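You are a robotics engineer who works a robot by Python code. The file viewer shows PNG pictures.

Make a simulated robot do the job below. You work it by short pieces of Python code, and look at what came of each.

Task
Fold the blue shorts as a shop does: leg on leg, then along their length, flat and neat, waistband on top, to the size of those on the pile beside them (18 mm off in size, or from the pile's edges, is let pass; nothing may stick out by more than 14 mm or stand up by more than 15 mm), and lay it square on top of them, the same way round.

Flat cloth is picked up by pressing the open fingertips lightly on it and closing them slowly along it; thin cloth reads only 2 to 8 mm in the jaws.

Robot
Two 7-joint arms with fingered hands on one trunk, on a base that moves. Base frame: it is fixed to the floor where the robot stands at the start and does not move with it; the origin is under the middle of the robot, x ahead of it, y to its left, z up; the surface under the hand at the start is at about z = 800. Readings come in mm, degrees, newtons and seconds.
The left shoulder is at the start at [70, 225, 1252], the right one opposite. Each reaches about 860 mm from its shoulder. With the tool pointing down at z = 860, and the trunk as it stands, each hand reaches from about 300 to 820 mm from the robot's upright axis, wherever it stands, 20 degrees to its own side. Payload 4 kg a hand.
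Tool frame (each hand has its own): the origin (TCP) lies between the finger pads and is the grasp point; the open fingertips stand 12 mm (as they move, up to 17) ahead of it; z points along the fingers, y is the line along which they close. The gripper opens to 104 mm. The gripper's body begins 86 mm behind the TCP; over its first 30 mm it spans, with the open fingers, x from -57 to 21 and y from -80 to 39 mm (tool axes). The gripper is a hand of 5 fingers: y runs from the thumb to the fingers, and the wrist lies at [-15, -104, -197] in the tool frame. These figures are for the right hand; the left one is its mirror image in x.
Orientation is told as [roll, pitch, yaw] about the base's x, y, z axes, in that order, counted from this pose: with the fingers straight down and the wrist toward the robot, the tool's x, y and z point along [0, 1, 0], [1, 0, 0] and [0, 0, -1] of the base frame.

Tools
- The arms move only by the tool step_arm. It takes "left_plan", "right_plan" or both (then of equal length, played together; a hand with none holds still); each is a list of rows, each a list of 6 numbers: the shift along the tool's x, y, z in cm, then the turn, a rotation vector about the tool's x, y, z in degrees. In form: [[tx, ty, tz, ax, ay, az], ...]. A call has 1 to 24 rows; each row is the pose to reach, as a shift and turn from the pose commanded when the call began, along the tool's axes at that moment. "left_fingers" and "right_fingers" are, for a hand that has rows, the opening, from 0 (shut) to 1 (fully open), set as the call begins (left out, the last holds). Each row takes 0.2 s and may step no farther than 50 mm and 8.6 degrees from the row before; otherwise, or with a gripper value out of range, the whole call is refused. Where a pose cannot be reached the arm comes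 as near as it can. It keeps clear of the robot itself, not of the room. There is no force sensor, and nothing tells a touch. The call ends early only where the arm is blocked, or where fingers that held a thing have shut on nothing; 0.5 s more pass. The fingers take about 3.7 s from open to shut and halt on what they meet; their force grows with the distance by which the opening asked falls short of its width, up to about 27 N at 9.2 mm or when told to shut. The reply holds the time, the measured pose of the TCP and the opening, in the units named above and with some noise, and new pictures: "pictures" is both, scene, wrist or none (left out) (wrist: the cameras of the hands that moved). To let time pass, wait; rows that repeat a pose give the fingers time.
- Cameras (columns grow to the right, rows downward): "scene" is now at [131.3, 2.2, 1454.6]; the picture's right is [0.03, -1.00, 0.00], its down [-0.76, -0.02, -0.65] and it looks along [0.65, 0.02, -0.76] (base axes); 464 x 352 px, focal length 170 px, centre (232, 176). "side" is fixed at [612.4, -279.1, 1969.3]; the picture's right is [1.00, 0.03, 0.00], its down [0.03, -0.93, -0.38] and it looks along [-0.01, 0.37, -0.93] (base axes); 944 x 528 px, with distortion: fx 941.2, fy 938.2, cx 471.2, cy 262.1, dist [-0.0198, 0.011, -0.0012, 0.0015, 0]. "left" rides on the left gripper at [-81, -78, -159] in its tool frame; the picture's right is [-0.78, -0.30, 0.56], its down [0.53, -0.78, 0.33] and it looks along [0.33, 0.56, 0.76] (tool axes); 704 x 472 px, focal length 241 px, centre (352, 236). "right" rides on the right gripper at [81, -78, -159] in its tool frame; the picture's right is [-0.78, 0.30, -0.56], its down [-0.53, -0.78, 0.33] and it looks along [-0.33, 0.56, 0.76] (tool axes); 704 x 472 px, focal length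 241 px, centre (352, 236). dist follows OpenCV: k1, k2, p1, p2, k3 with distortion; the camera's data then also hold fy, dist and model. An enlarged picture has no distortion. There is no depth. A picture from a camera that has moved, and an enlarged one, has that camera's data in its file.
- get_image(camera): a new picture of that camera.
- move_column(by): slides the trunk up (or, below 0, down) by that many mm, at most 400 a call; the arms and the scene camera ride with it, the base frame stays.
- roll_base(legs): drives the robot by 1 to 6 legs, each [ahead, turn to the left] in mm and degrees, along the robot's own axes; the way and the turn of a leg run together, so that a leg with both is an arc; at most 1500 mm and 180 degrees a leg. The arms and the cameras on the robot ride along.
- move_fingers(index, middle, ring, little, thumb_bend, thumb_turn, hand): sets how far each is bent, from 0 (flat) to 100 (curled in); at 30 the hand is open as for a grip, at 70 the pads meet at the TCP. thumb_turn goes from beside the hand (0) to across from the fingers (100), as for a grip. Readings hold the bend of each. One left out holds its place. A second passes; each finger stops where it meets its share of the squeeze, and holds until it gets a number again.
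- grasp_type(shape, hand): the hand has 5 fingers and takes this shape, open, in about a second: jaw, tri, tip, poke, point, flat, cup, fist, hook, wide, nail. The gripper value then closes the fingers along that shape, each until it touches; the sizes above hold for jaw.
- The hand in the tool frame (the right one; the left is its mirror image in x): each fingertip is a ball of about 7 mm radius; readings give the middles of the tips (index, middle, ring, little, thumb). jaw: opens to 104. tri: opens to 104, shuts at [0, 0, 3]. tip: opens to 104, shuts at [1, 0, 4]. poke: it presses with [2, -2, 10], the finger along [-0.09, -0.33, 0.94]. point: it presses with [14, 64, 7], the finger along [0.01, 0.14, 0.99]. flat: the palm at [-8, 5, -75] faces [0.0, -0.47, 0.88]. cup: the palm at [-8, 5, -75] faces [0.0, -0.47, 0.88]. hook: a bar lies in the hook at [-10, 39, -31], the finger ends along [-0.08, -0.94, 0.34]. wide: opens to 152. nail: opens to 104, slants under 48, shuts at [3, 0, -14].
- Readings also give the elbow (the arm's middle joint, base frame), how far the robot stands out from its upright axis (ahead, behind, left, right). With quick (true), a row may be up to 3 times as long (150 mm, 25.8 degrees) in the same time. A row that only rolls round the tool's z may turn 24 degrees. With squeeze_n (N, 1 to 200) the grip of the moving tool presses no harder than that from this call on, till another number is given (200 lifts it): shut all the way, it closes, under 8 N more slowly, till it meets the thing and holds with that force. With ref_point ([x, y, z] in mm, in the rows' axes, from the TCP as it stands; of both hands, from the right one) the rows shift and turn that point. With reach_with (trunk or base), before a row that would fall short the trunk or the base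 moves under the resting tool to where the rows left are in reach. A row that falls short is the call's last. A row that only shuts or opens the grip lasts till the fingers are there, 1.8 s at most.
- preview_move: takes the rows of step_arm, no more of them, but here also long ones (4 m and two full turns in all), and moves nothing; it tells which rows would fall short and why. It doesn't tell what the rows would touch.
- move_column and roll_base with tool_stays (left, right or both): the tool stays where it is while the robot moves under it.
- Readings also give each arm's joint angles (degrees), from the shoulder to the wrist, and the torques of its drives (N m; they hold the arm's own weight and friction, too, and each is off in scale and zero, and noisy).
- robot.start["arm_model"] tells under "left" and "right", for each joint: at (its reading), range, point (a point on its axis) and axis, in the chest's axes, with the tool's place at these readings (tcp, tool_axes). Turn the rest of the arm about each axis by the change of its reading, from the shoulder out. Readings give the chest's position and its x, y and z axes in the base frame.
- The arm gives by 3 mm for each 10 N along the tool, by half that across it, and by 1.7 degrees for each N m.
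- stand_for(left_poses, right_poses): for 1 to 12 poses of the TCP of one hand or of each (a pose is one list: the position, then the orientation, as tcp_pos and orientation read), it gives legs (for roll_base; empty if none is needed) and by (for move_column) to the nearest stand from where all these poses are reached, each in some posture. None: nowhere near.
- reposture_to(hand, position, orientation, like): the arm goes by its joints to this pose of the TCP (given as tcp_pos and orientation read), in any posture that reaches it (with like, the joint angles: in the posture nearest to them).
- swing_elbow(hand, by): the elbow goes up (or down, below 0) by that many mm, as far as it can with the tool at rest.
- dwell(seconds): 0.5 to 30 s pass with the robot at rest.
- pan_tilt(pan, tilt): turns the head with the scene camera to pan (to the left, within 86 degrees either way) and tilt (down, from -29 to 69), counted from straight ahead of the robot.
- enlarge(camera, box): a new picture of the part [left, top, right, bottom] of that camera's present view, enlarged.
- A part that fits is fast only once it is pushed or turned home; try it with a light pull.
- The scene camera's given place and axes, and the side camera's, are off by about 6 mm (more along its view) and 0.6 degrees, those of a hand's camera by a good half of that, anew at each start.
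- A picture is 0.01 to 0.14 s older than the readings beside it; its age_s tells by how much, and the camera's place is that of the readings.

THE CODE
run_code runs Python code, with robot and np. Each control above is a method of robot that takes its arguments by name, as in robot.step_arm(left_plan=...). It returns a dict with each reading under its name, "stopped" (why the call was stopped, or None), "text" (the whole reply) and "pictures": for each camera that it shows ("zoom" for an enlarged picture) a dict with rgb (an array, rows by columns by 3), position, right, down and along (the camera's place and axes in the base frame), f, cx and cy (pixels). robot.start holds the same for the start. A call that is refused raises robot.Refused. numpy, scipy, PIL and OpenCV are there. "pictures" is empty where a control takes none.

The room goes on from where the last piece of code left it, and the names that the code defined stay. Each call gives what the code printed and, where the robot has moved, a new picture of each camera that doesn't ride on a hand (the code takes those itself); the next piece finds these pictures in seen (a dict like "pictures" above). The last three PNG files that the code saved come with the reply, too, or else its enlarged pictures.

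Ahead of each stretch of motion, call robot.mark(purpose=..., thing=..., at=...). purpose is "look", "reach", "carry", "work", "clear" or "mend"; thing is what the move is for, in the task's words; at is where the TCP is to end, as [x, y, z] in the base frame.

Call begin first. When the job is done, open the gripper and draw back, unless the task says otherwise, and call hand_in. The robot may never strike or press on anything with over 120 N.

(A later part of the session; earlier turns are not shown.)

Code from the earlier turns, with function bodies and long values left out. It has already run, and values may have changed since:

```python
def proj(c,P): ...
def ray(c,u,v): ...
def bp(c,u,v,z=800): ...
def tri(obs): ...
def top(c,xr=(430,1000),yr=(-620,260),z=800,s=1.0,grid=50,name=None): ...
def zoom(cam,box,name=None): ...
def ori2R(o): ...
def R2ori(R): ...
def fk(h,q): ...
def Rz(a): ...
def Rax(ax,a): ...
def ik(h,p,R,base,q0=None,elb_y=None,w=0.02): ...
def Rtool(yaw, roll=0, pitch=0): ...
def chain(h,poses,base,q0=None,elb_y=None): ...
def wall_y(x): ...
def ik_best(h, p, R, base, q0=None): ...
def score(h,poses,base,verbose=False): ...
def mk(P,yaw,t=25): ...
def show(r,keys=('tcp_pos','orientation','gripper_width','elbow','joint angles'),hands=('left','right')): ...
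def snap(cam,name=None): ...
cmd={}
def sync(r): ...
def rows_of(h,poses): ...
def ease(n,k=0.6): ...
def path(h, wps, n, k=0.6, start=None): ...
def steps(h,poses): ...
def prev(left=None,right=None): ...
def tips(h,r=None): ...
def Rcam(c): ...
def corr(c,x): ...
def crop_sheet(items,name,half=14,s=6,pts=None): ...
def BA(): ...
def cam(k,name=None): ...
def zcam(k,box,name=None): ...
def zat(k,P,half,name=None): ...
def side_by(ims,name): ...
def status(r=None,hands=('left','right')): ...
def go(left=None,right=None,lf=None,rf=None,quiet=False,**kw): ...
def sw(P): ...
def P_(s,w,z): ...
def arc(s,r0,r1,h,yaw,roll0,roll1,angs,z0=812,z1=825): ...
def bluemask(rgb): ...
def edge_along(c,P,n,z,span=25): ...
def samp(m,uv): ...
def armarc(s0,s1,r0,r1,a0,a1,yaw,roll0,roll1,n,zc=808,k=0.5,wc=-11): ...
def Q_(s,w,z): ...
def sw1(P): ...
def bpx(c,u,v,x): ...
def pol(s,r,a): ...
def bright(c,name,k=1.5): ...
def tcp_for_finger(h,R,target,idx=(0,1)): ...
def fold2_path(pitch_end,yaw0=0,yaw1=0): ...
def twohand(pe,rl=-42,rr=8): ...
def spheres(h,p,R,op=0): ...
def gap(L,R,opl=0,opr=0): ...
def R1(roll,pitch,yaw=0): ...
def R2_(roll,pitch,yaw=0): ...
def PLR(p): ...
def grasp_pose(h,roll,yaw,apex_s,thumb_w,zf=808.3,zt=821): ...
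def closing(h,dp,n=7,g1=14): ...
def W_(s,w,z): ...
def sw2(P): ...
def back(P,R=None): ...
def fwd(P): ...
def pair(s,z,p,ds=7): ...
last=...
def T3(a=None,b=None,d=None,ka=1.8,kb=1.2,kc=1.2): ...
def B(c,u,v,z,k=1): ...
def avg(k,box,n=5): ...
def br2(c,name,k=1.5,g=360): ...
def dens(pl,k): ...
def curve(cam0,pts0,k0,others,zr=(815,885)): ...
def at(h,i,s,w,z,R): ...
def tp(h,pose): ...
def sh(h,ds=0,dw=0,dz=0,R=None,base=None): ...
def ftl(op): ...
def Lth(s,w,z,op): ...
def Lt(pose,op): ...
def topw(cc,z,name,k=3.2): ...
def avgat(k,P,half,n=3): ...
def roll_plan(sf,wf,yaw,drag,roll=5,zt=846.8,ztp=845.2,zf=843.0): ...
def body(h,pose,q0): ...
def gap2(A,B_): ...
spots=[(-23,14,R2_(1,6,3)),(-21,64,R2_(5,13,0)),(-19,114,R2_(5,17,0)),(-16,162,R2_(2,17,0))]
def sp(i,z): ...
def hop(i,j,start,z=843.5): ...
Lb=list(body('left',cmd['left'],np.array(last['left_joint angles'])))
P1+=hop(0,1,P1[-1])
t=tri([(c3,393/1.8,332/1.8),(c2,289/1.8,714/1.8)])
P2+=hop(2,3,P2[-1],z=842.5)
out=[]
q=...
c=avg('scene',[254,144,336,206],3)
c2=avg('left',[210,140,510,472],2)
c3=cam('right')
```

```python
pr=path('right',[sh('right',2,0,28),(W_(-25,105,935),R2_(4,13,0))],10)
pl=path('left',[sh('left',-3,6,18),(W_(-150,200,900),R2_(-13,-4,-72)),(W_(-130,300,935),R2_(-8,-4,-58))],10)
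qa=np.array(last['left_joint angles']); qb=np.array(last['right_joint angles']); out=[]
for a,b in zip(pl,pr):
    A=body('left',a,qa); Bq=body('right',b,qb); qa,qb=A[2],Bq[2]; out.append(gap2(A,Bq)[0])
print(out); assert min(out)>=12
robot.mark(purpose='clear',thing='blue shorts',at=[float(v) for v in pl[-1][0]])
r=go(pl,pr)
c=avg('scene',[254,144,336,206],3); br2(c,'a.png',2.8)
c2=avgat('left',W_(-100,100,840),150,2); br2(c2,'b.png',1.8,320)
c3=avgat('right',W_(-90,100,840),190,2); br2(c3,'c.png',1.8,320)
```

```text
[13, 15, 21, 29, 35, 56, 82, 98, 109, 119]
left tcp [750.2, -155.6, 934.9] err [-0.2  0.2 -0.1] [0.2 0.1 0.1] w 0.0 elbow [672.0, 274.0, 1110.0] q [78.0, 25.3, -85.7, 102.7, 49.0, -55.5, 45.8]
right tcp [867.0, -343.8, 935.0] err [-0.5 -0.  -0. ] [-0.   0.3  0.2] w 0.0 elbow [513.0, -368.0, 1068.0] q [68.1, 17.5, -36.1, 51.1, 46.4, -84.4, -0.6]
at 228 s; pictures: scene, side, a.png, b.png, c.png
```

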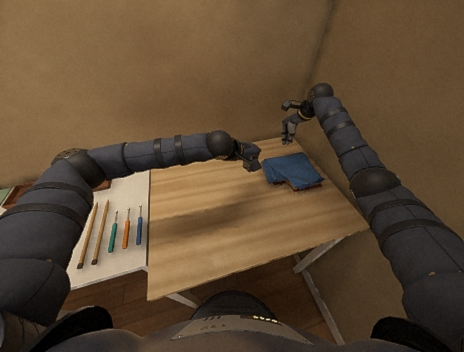

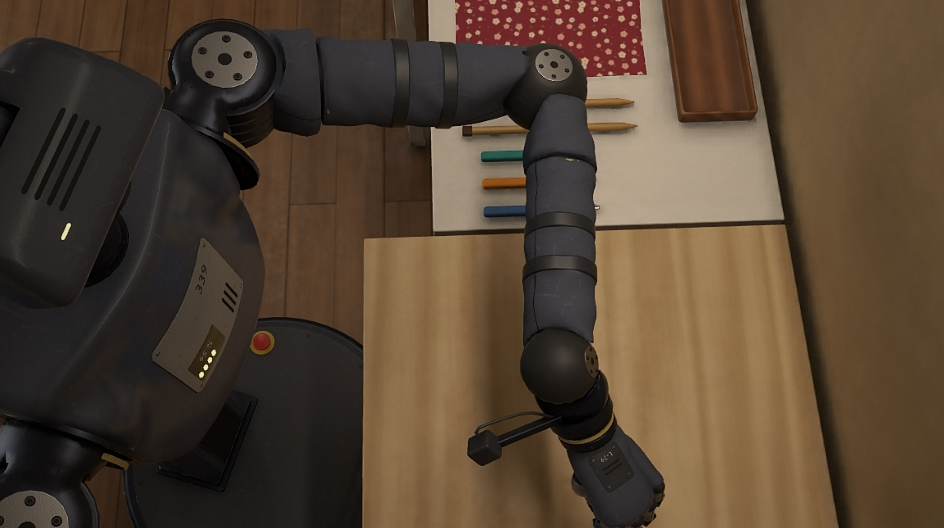

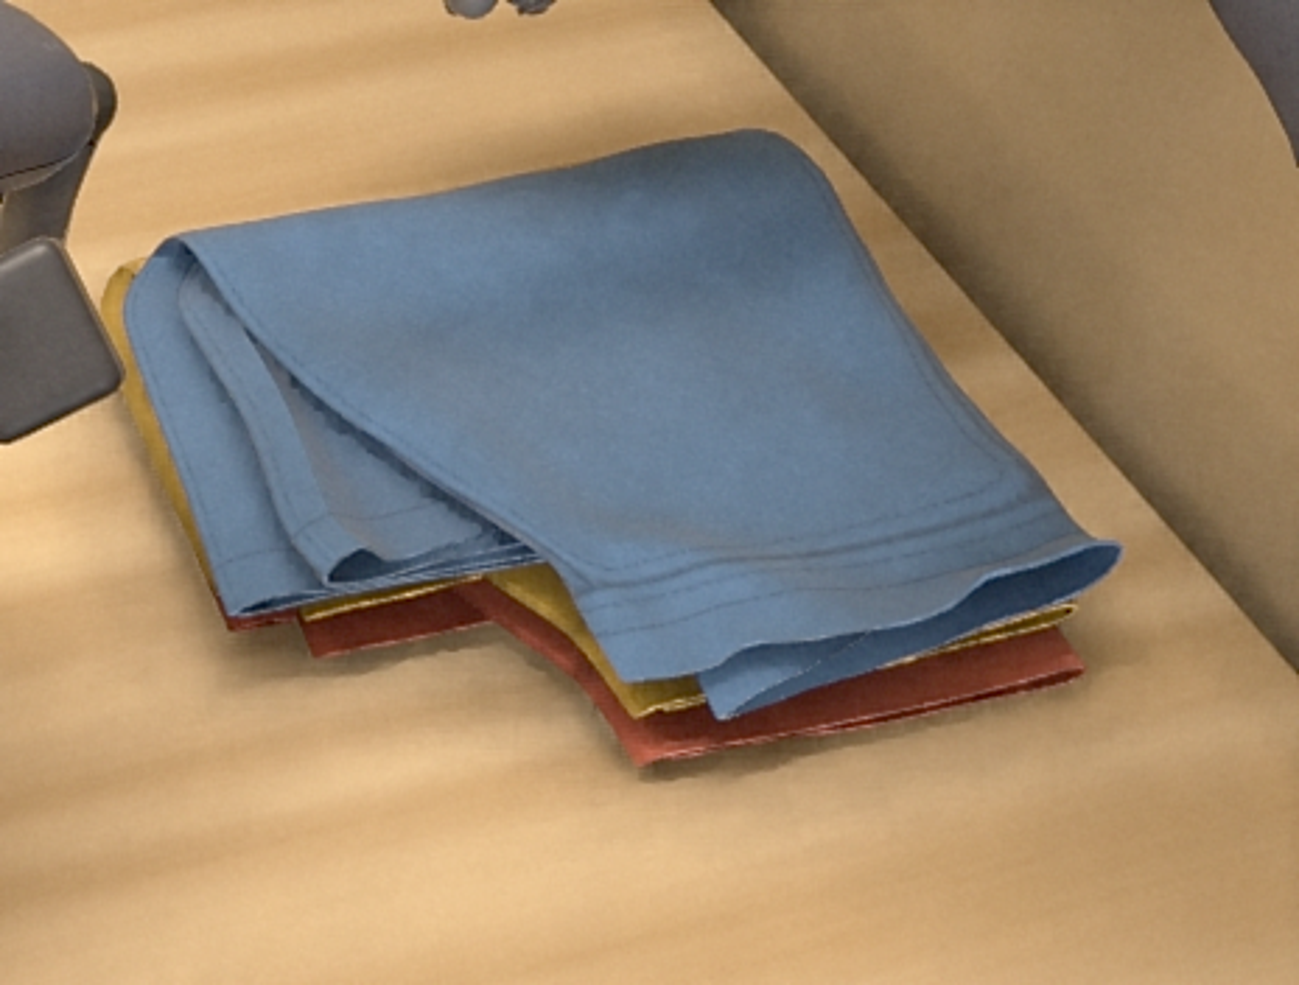

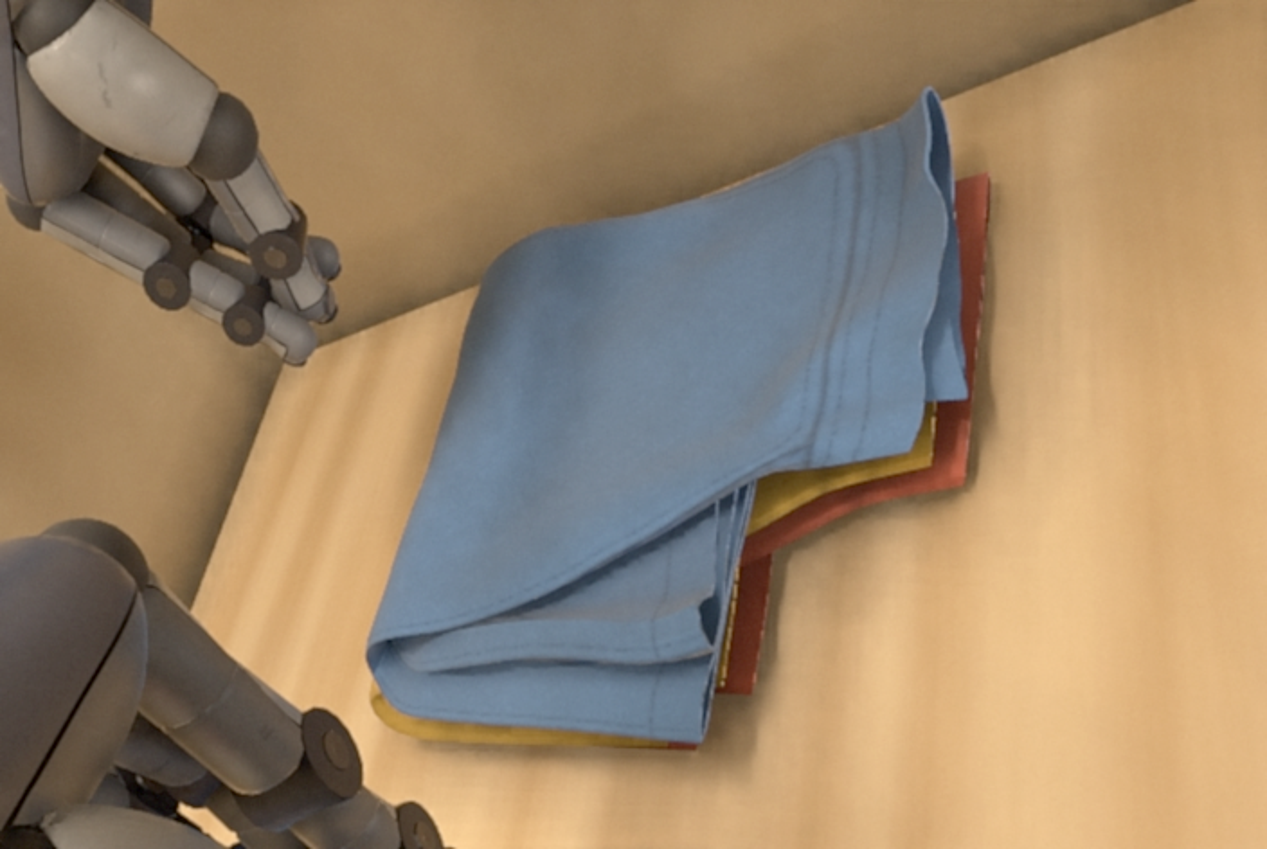

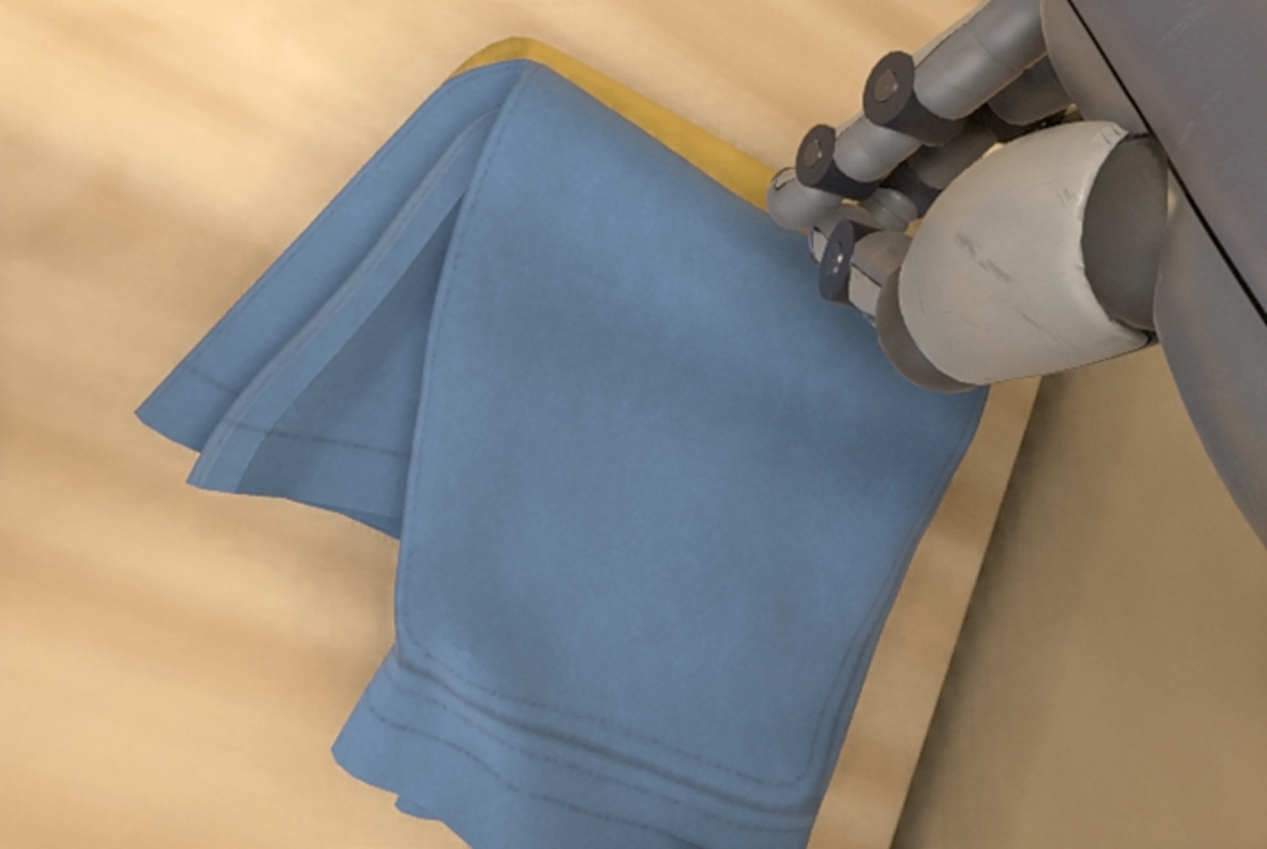

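```python
K=dict(ka=2.8,kb=1.8,kc=1.8)
for nm,args in dict(A_l=((620,680),(911,451),(331,751)),D_l=((720,719),(967,398),(395,806)),wrap=((1121,550),(930,88),None),notch=((742,652),(921,345),None),bend=((988,575),(926,168),None),hemBot=((230,614),(703,741),(134,412)),hemTop=((328,583),(712,652),(186,482)),peak=((362,548),(699,612),(237,492)),foldTop=((183,236),(385,638),None),yel=((638,716),(932,466),None),red=((642,765),(965,484),None)).items():
    t=T3(*args,**K); print(nm,np.round(t[1],1).tolist(), sw2(t[0]))
sR=[(530,65),(510,95),(490,135),(468,185),(448,255),(430,350),(412,470),(398,590)]
sL=[(368,655),(372,643),(390,637),(440,631),(500,611),(560,585),(620,550),(700,507),(760,476),(815,466)]
print(curve(c3,sR,1.8,[(c2,sL,1.8)],zr=(830,875)))
print(sw2(c3['position']),sw2(c2['position']))
for u,v in ((535,62),(600,100),(680,153),(765,210),(875,332)): print('blue',[B(c3,u,v,z,1.8).tolist() for z in (842,850)])
for u,v in ((520,37),(600,78),(690,122),(770,168)): print('yel',[B(c3,u,v,z,1.8).tolist() for z in (822,)])
for u,v in ((987,390),(965,455),(920,545),(860,690),(815,830)): print('edge',[B(c3,u,v,z,1.8).tolist() for z in (838,846)])
for u,v in ((400,545),(430,465),(455,380),(470,310),(490,265),(515,242),(550,227),(620,216),(720,190)): print((u,v),[B(c2,u,v,z,1.8).tolist() for z in (848,855,862)])
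for u,v in ((300,213),(450,190),(600,158),(680,137),(750,128),(795,143),(825,180)): print('S',(u,v),[B(c,u,v,z,2.8).tolist() for z in (848,855,862)])
```

```text
A_l [[0.2, -0.2], [0.5, -0.2], [-0.1, -0.8]] [-187.   132.7  837.2]
D_l [[-0.7, -0.5], [1.6, -0.8], [0.6, -0.9]] [-199.   108.7  827.4]
wrap [[0.2, -1.3], [1.3, 1.0]] [-189.4   -9.2  845.4]
notch [[0.7, -1.6], [1.6, 1.8]] [-190.2  101.2  843. ]
bend [[0.0, -0.3], [0.2, 0.3]] [-189.7   32.   848.3]
hemBot [[-0.9, -0.3], [-0.3, 0.4], [0.9, 1.8]] [-135.2  217.2  831.6]
hemTop [[-2.4, -0.8], [1.7, -0.9], [1.7, 1.6]] [-141.4  195.9  845. ]
peak [[-1.7, 0.2], [0.7, -1.8], [0.8, 0.2]] [-137.8  185.1  850.3]
foldTop [[1.4, 2.4], [-3.6, 0.2]] [-30.  187.9 861.8]
yel [[-0.4, 0.6], [-0.6, -0.8]] [-187.3  122.2  817.3]
red [[-0.2, 0.2], [-0.3, -0.4]] [-193.4  120.   803.1]
[[  -9.4  183.5  845.     1.7]
 [ -21.8  183.1  853.5    0.3]
 [ -34.5  181.7  852.5    0.1]
 [ -49.4  179.3  850.     0.3]
 [ -68.6  173.6  848.     0.1]
 [ -92.6  164.1  847.     0.3]
 [-120.6  151.8  847.8    0.1]
 [-147.2  139.1  846.5    0.2]]
[ -63.7  170.6 1105.8] [-249.   340.6 1078.4]
blue [[-7.1, 182.9, 842.0], [-8.8, 182.5, 850.0]]
blue [[-7.5, 160.0, 842.0], [-9.2, 160.3, 850.0]]
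blue [[-9.7, 129.1, 842.0], [-11.3, 130.4, 850.0]]
blue [[-12.4, 94.1, 842.0], [-14.0, 96.5, 850.0]]
blue [[-31.2, 37.9, 842.0], [-32.2, 41.9, 850.0]]
yel [[2.0, 192.2, 822.0]]
yel [[3.5, 163.0, 822.0]]
yel [[6.0, 128.3, 822.0]]
yel [[6.0, 93.9, 822.0]]
edge [[-30.1, -16.7, 838.0], [-31.1, -11.1, 846.0]]
edge [[-54.5, -17.1, 838.0], [-54.7, -11.5, 846.0]]
edge [[-87.8, -12.0, 838.0], [-87.1, -6.5, 846.0]]
edge [[-134.4, -9.1, 838.0], [-132.3, -3.7, 846.0]]
edge [[-173.3, -11.0, 838.0], [-170.0, -5.6, 846.0]]
(400, 545) [[-13.2, 137.1, 848.0], [-20.4, 143.2, 855.0], [-27.6, 149.4, 862.0]]
(430, 465) [[-16.8, 100.1, 848.0], [-23.8, 107.4, 855.0], [-30.9, 114.7, 862.0]]
(455, 380) [[-17.1, 56.9, 848.0], [-24.1, 65.5, 855.0], [-31.2, 74.1, 862.0]]
(470, 310) [[-14.1, 17.0, 848.0], [-21.2, 26.8, 855.0], [-28.4, 36.7, 862.0]]
(490, 265) [[-18.1, -7.6, 848.0], [-25.2, 3.0, 855.0], [-32.2, 13.6, 862.0]]
(515, 242) [[-28.8, -16.2, 848.0], [-35.5, -5.4, 855.0], [-42.2, 5.5, 862.0]]
(550, 227) [[-45.9, -16.5, 848.0], [-52.1, -5.7, 855.0], [-58.3, 5.2, 862.0]]
(620, 216) [[-79.7, -5.3, 848.0], [-84.9, 5.2, 855.0], [-90.0, 15.8, 862.0]]
(720, 190) [[-120.8, 2.9, 848.0], [-124.7, 13.2, 855.0], [-128.6, 23.4, 862.0]]
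S (300, 213) [[-14.7, 143.6, 848.0], [-21.3, 148.0, 855.0], [-27.9, 152.4, 862.0]]
S (450, 190) [[-18.0, 97.2, 848.0], [-24.6, 102.2, 855.0], [-31.1, 107.2, 862.0]]
S (600, 158) [[-17.8, 48.1, 848.0], [-24.3, 53.7, 855.0], [-30.9, 59.4, 862.0]]
S (680, 137) [[-16.1, 20.5, 848.0], [-22.7, 26.5, 855.0], [-29.3, 32.5, 862.0]]
S (750, 128) [[-18.4, -1.7, 848.0], [-24.9, 4.6, 855.0], [-31.5, 10.9, 862.0]]
S (795, 143) [[-28.2, -10.9, 848.0], [-34.6, -4.5, 855.0], [-41.0, 1.9, 862.0]]
S (825, 180) [[-45.1, -10.5, 848.0], [-51.3, -4.1, 855.0], [-57.5, 2.3, 862.0]]
at 228 s; pictures: none, as the robot has not moved
```

```python
Rf=R2_(4,-5,0)
pr=path('right',[at('right',1,-44,62,880,Rf),at('right',1,-44,60,845,Rf)],8)
pr+=path('right',[at('right',1,-35,60,845,Rf)],5,start=pr[-1])
robot.mark(purpose='work',thing='blue shorts (square the fold with the pile)',at=[float(v) for v in pr[-1][0]])
r=go(None,pr)
print(np.round([sw2(t) for t in tips('right')],1))
c=avg('scene',[254,144,336,206],3); br2(c,'a.png',2.8)
c2=avgat('left',W_(-100,100,840),150,2); br2(c2,'b.png',1.8,320)
c3=cam('right'); br2(c3,'c.png',1.8,320)
```

```text
right tcp [854.7, -378.9, 852.4] err [-1.4  0.3  3. ] [ 0.1 -0.3  0.2] w 0.0 elbow [430.0, -406.0, 984.0] q [47.6, 27.9, -30.9, 68.3, 47.9, -60.6, -2.9]
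[[-43.5  76.7 850.8]
 [-36.2  58.8 847.3]
 [-40.4  43.7 850.6]
 [-13.5  28.5 863.8]
 [-40.   66.5 851.5]]
at 233 s; pictures: scene, side, a.png, b.png, c.png
```

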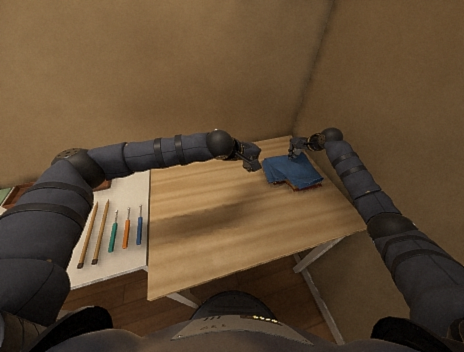

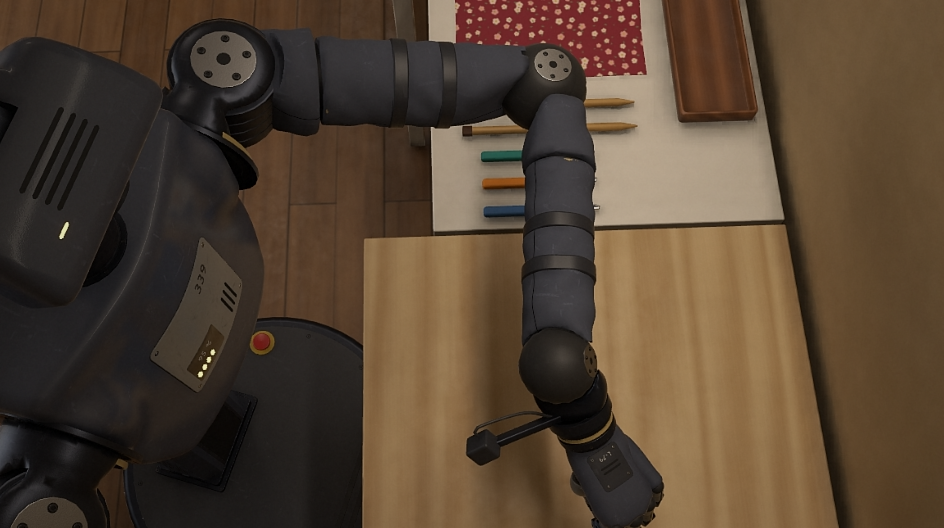

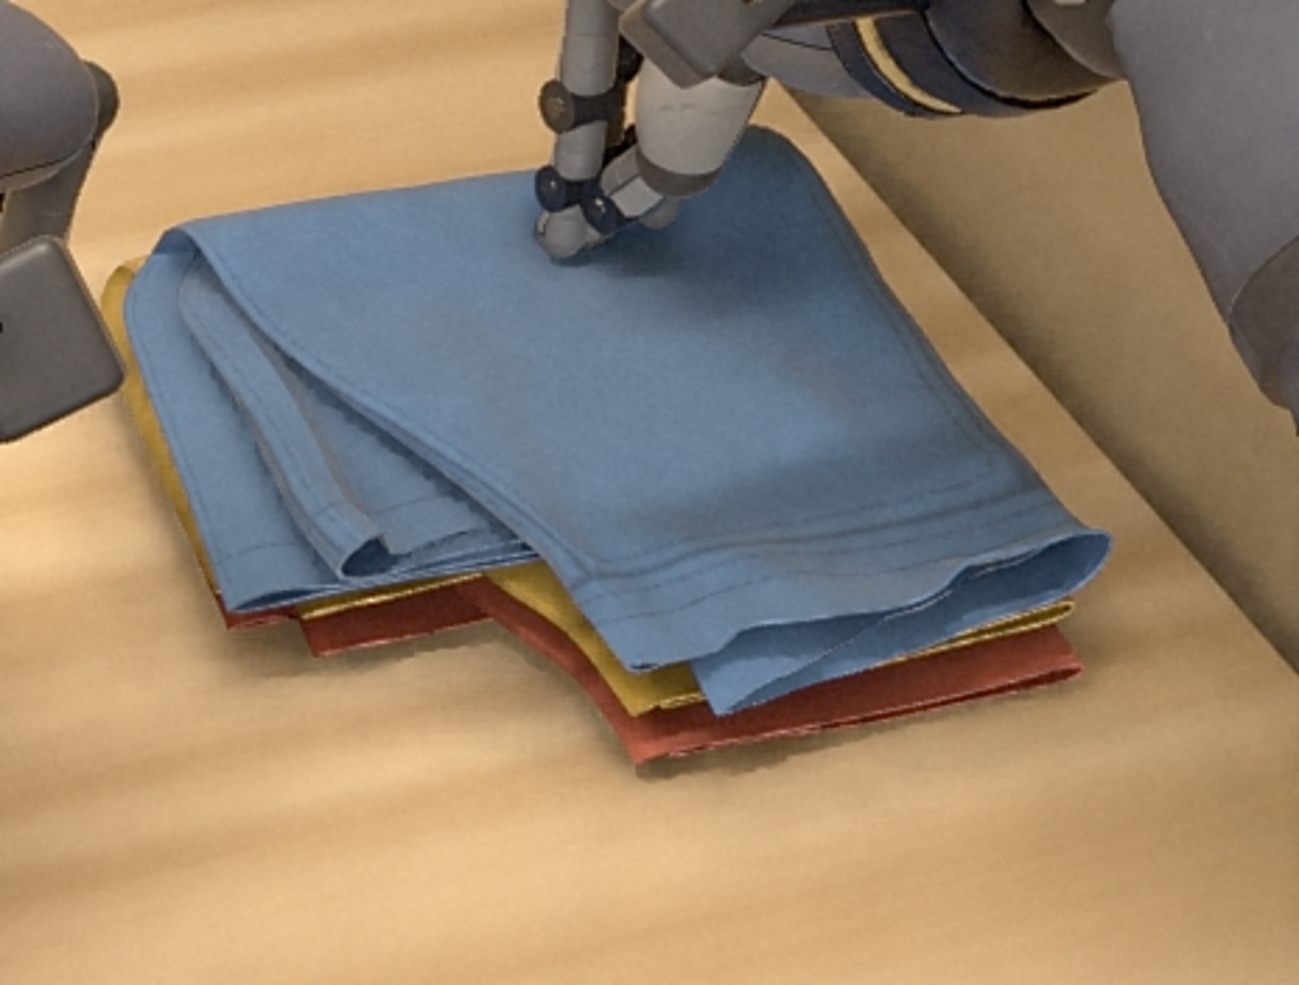

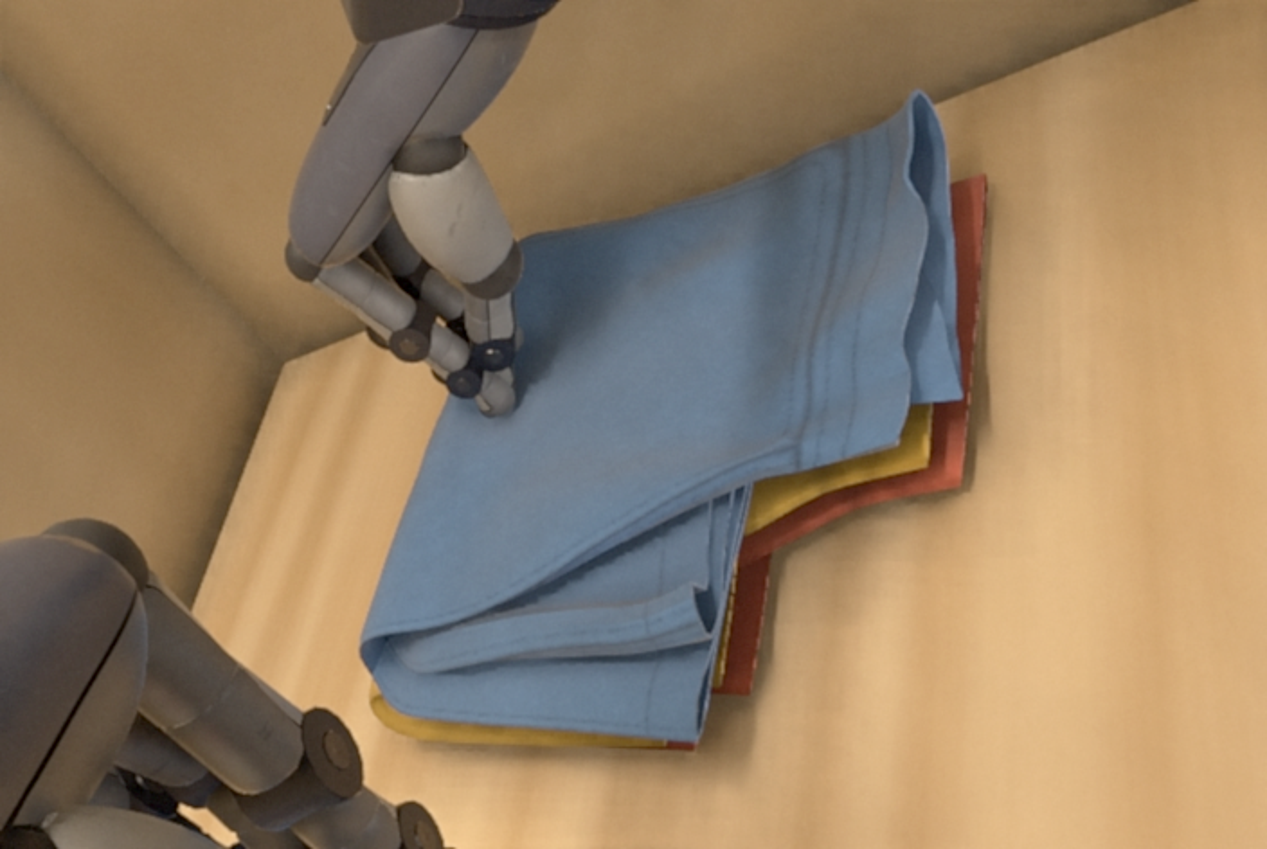

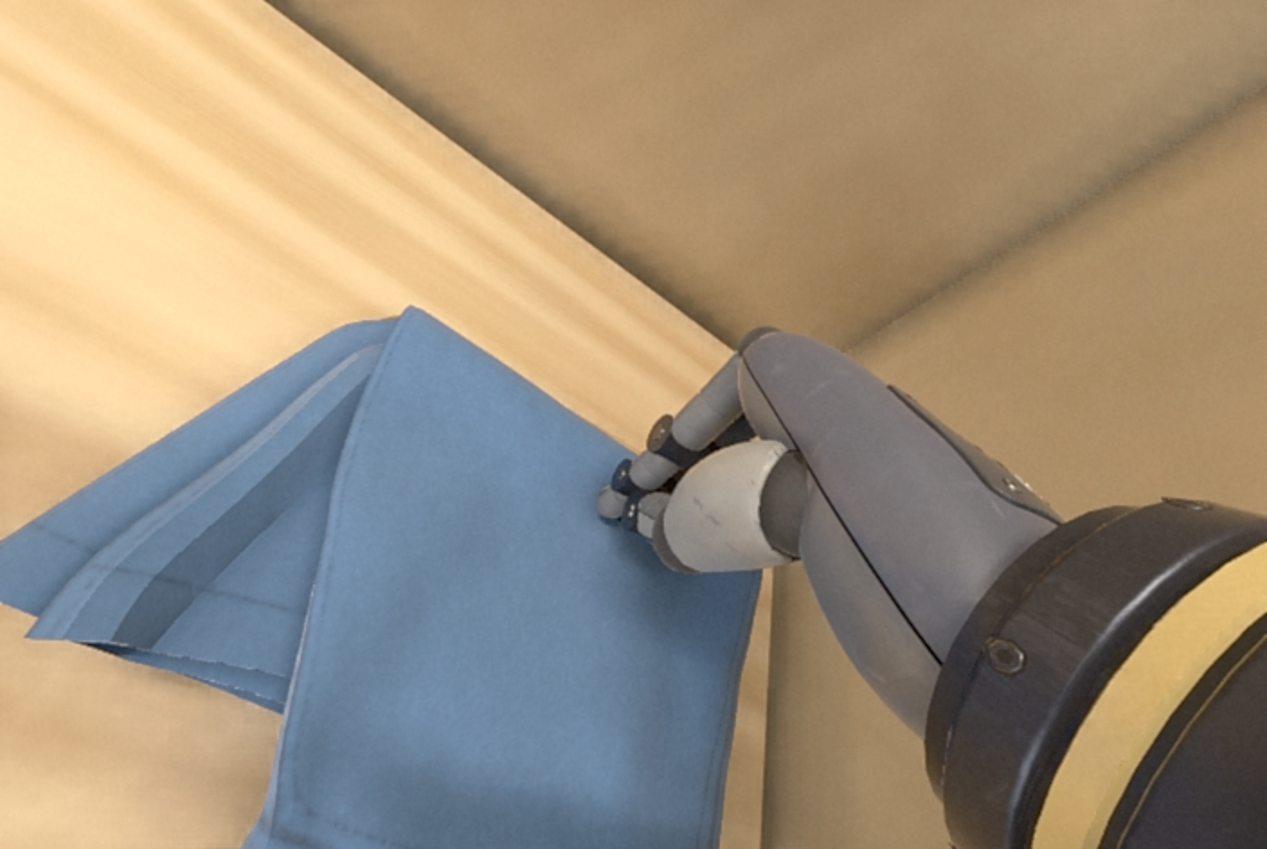

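```python
pr=path('right',[sh('right',0,0,25),(W_(-5,70,935),R2_(4,9,0))],8)
robot.mark(purpose='clear',thing='blue shorts',at=[float(v) for v in pr[-1][0]])
r=go(None,pr)
c=avg('scene',[254,144,336,206],3); br2(c,'a.png',2.8)
c2=avgat('left',W_(-100,100,840),150,2); br2(c2,'b.png',1.8,320)
c3=avgat('right',W_(-80,100,840),200,2); br2(c3,'c.png',1.8,320)
```

```text
right tcp [889.4, -377.1, 935.3] err [-0.2  0.4  0.3] [ 0.  -0.3  0.2] w 0.0 elbow [516.0, -370.0, 1082.0] q [70.7, 17.7, -35.4, 42.7, 48.0, -77.0, -7.2]
at 235 s; pictures: scene, side, a.png, b.png, c.png
```

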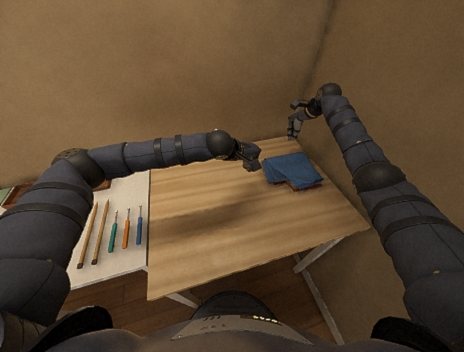

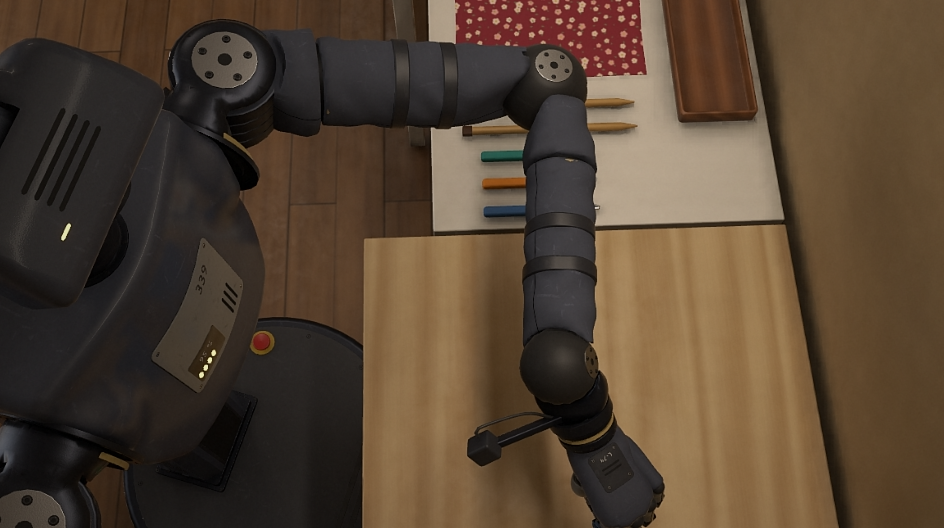

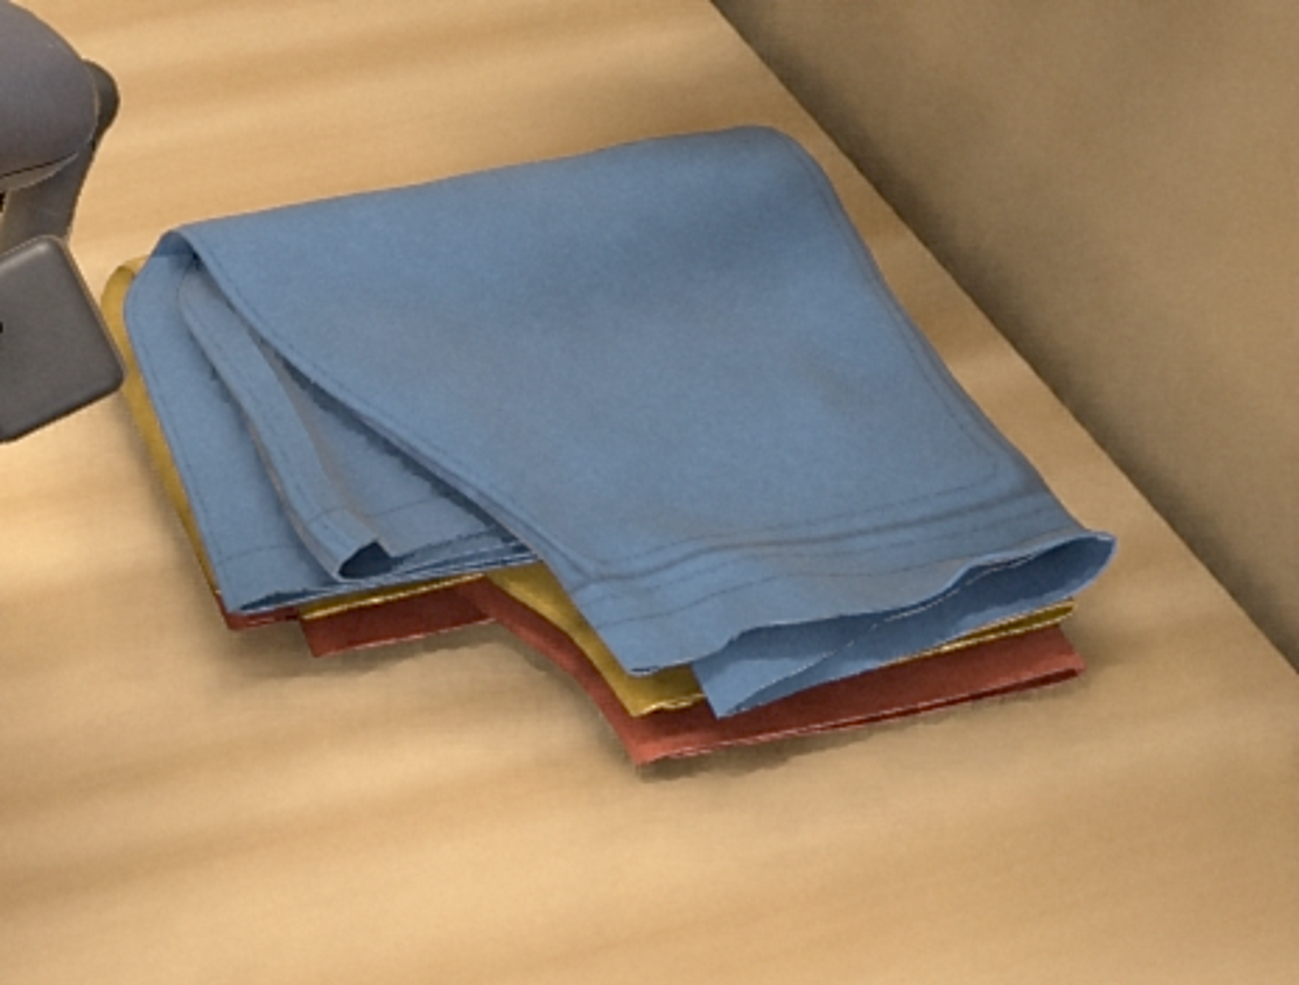

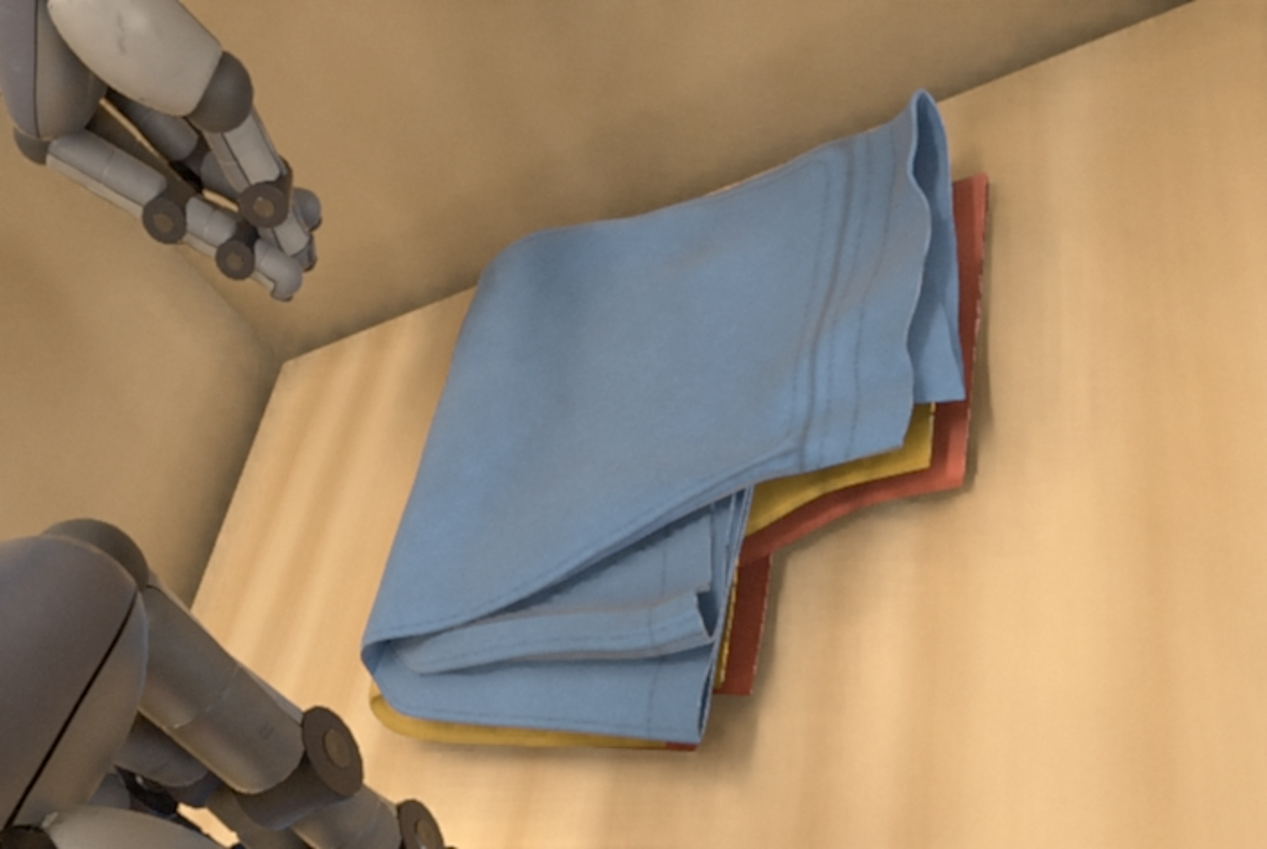

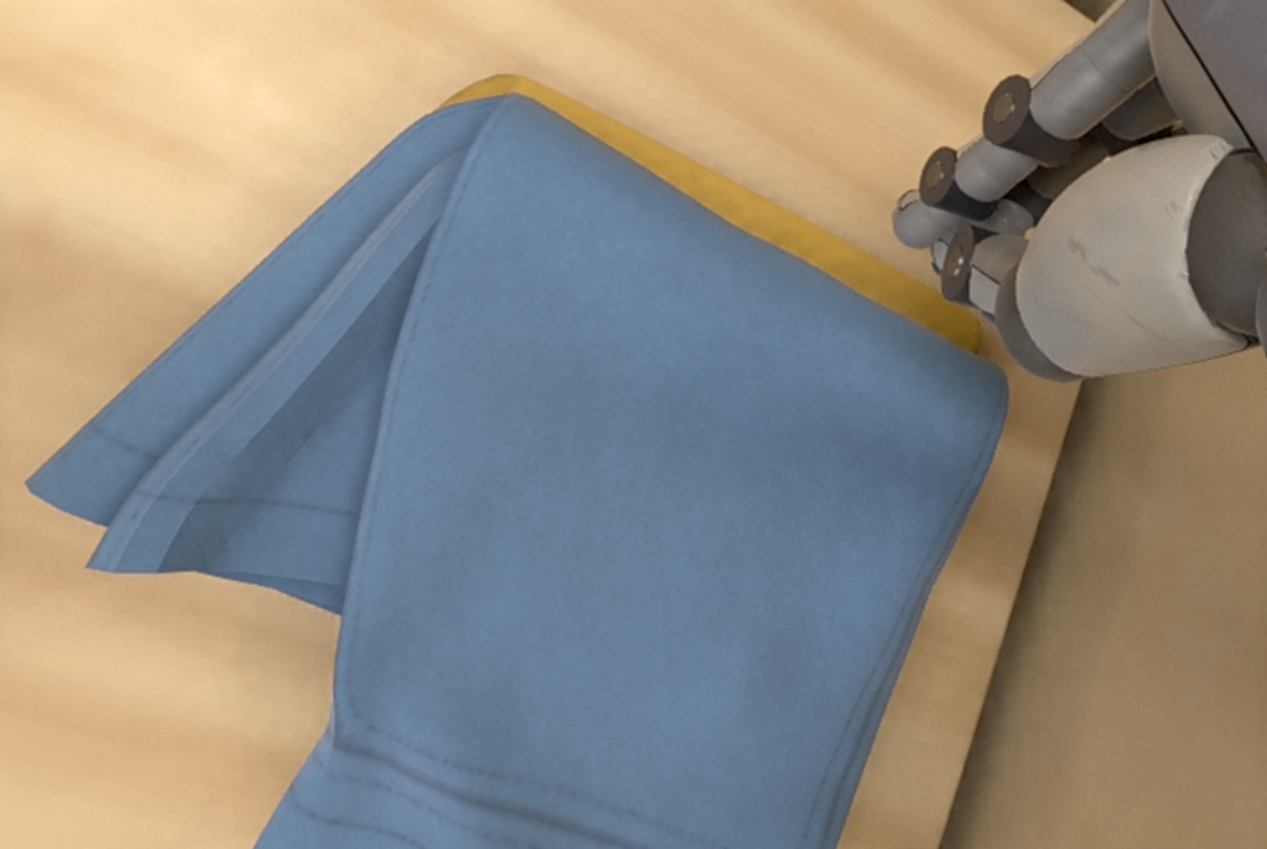

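```python
K=dict(ka=2.8,kb=1.8,kc=1.8)
for nm,args in dict(A_l=((631,674),(902,444),None),D_l=((719,717),(964,400),None),wrap=((1116,542),(922,90),None),notch=((748,633),(907,345),None),bend=((970,567),(910,165),None),hemBot=((230,613),(699,742),(25,484)),hemTop=((339,579),(711,641),(85,567)),peak=((380,541),(696,593),(158,571))).items():
    t=T3(*args,**K); print(nm,np.round(t[1],1).tolist(), sw2(t[0]))
sR=[(510,96),(490,125),(465,165),(440,225),(412,300),(385,400),(360,510),(340,640)]
sL=[(362,657),(367,645),(385,639),(440,631),(500,611),(560,583),(620,547),(700,500),(760,465),(800,450)]
print(curve(c3,sR,1.8,[(c2,sL,1.8)],zr=(830,875)))
print(sw2(c3['position']))
for u,v in ((518,94),(600,143),(700,205),(800,262),(900,312),(980,355),(1003,372)): print('blue',[B(c3,u,v,z,1.8).tolist() for z in (841,847)])
for u,v in ((510,74),(600,120),(700,170),(800,218),(900,270),(975,317),(981,340)): print('yel',[B(c3,u,v,z,1.8).tolist() for z in (822,)])
for u,v in ((1007,400),(990,465),(940,565),(885,710),(840,840)): print('edge',[B(c3,u,v,z,1.8).tolist() for z in (838,846)])
for u,v in ((395,545),(425,450),(450,365),(470,300),(485,267),(510,244),(545,229),(620,218)): print((u,v),[B(c2,u,v,z,1.8).tolist() for z in (848,855,862)])
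```

```text
A_l [[0.3, -0.7], [0.6, 0.8]] [-183.8  126.7  833.4]
D_l [[0.0, -0.2], [0.1, 0.2]] [-197.1  106.3  823.9]
wrap [[0.2, -1.4], [1.4, 1.0]] [-187.7   -8.2  846.5]
notch [[0.0, -0.3], [0.2, 0.3]] [-185.7   97.1  841.7]
bend [[0.6, -2.8], [3.0, 2.2]] [-188.5   38.9  854.7]
hemBot [[-0.9, -0.9], [1.1, 0.1], [0.7, 0.8]] [-135.1  217.3  832.1]
hemTop [[-2.2, -1.4], [2.4, -0.5], [1.6, 1.4]] [-141.8  193.1  846.2]
peak [[-1.7, -0.9], [1.2, -0.3], [1.1, 1.5]] [-137.2  180.   851.4]
[[  -8.3  183.5  845.8    0.2]
 [ -19.3  181.9  851.8    0.1]
 [ -32.   180.9  851.2    0.3]
 [ -48.6  177.3  848.     0.2]
 [ -68.3  172.   846.5    0.2]
 [ -91.8  163.   846.8    0.1]
 [-115.1  152.9  848.5    0.1]
 [-140.2  140.3  848.5    0.3]]
[ -57.1  135.9 1102.4]
blue [[-5.7, 182.9, 841.0], [-6.9, 181.8, 847.0]]
blue [[-7.3, 155.4, 841.0], [-8.5, 154.9, 847.0]]
blue [[-10.0, 119.1, 841.0], [-11.1, 119.5, 847.0]]
blue [[-11.5, 80.8, 841.0], [-12.5, 82.0, 847.0]]
blue [[-10.9, 40.2, 841.0], [-12.0, 42.4, 847.0]]
blue [[-11.4, 4.6, 841.0], [-12.4, 7.6, 847.0]]
blue [[-13.0, -6.8, 841.0], [-14.0, -3.5, 847.0]]
yel [[2.6, 191.9, 822.0]]
yel [[3.1, 160.9, 822.0]]
yel [[4.2, 124.1, 822.0]]
yel [[6.0, 84.3, 822.0]]
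yel [[6.6, 40.1, 822.0]]
yel [[4.2, 3.1, 822.0]]
yel [[-2.7, -3.0, 822.0]]
edge [[-20.9, -14.0, 838.0], [-22.0, -9.4, 846.0]]
edge [[-43.8, -16.2, 838.0], [-44.2, -11.6, 846.0]]
edge [[-79.0, -10.6, 838.0], [-78.3, -6.2, 846.0]]
edge [[-121.7, -9.5, 838.0], [-119.8, -5.1, 846.0]]
edge [[-154.8, -9.9, 838.0], [-151.9, -5.5, 846.0]]
(395, 545) [[-10.8, 136.2, 848.0], [-18.1, 142.4, 855.0], [-25.3, 148.6, 862.0]]
(425, 450) [[-12.0, 90.9, 848.0], [-19.2, 98.5, 855.0], [-26.4, 106.1, 862.0]]
(450, 365) [[-12.1, 46.5, 848.0], [-19.3, 55.5, 855.0], [-26.5, 64.4, 862.0]]
(470, 300) [[-12.7, 10.1, 848.0], [-19.9, 20.2, 855.0], [-27.1, 30.2, 862.0]]
(485, 267) [[-15.9, -7.9, 848.0], [-23.0, 2.6, 855.0], [-30.1, 13.2, 862.0]]
(510, 244) [[-26.6, -16.6, 848.0], [-33.4, -5.8, 855.0], [-40.2, 5.1, 862.0]]
(545, 229) [[-43.9, -16.9, 848.0], [-50.1, -6.0, 855.0], [-56.3, 4.8, 862.0]]
(620, 218) [[-80.3, -4.3, 848.0], [-85.4, 6.2, 855.0], [-90.6, 16.7, 862.0]]
at 235 s; pictures: none, as the robot has not moved
```

```python
pl=path('left',[(np.array([690,-40,1005.]),R2_(-3,-5,-32))],15)
pr=path('right',[(np.array([820,-345,985.]),R2_(2,2,0)),(np.array([690,-285,1010.]),R2_(0,-8,0))],15)
print([gap(a,b,104,104)[0] for a,b in zip(pl,pr)])
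robot.mark(purpose='clear',thing='blue shorts',at=[float(v) for v in pr[-1][0]])
r=go(pl,pr,lf=1,rf=1)
c=avg('scene',[254,144,336,206],3); br2(c,'a.png',2.8)
c2=avgat('left',W_(-100,100,840),125,2); br2(c2,'b.png',1.8,320)
c3=avgat('right',W_(-90,100,840),120,2); br2(c3,'c.png',1.8,320)
```

```text
[124, 126, 129, 133, 137, 141, 143, 144, 137, 124, 112, 103, 96, 90, 87]
left tcp [689.6, -40.7, 1005.4] err [-0.4 -0.7  0.4] [ 0.2 -0.1 -0. ] w 103.8 elbow [664.0, 329.0, 1147.0] q [84.4, 35.3, -80.0, 129.8, 48.8, -89.2, 76.6]
right tcp [688.8, -285.6, 1009.8] err [-1.2 -0.6 -0.2] [ 0.2 -0.3  0. ] w 97.3 elbow [368.0, -460.0, 997.0] q [42.4, 41.6, -25.8, 124.8, 46.0, -91.5, 29.4]
at 240 s; pictures: scene, side, a.png, b.png, c.png
```

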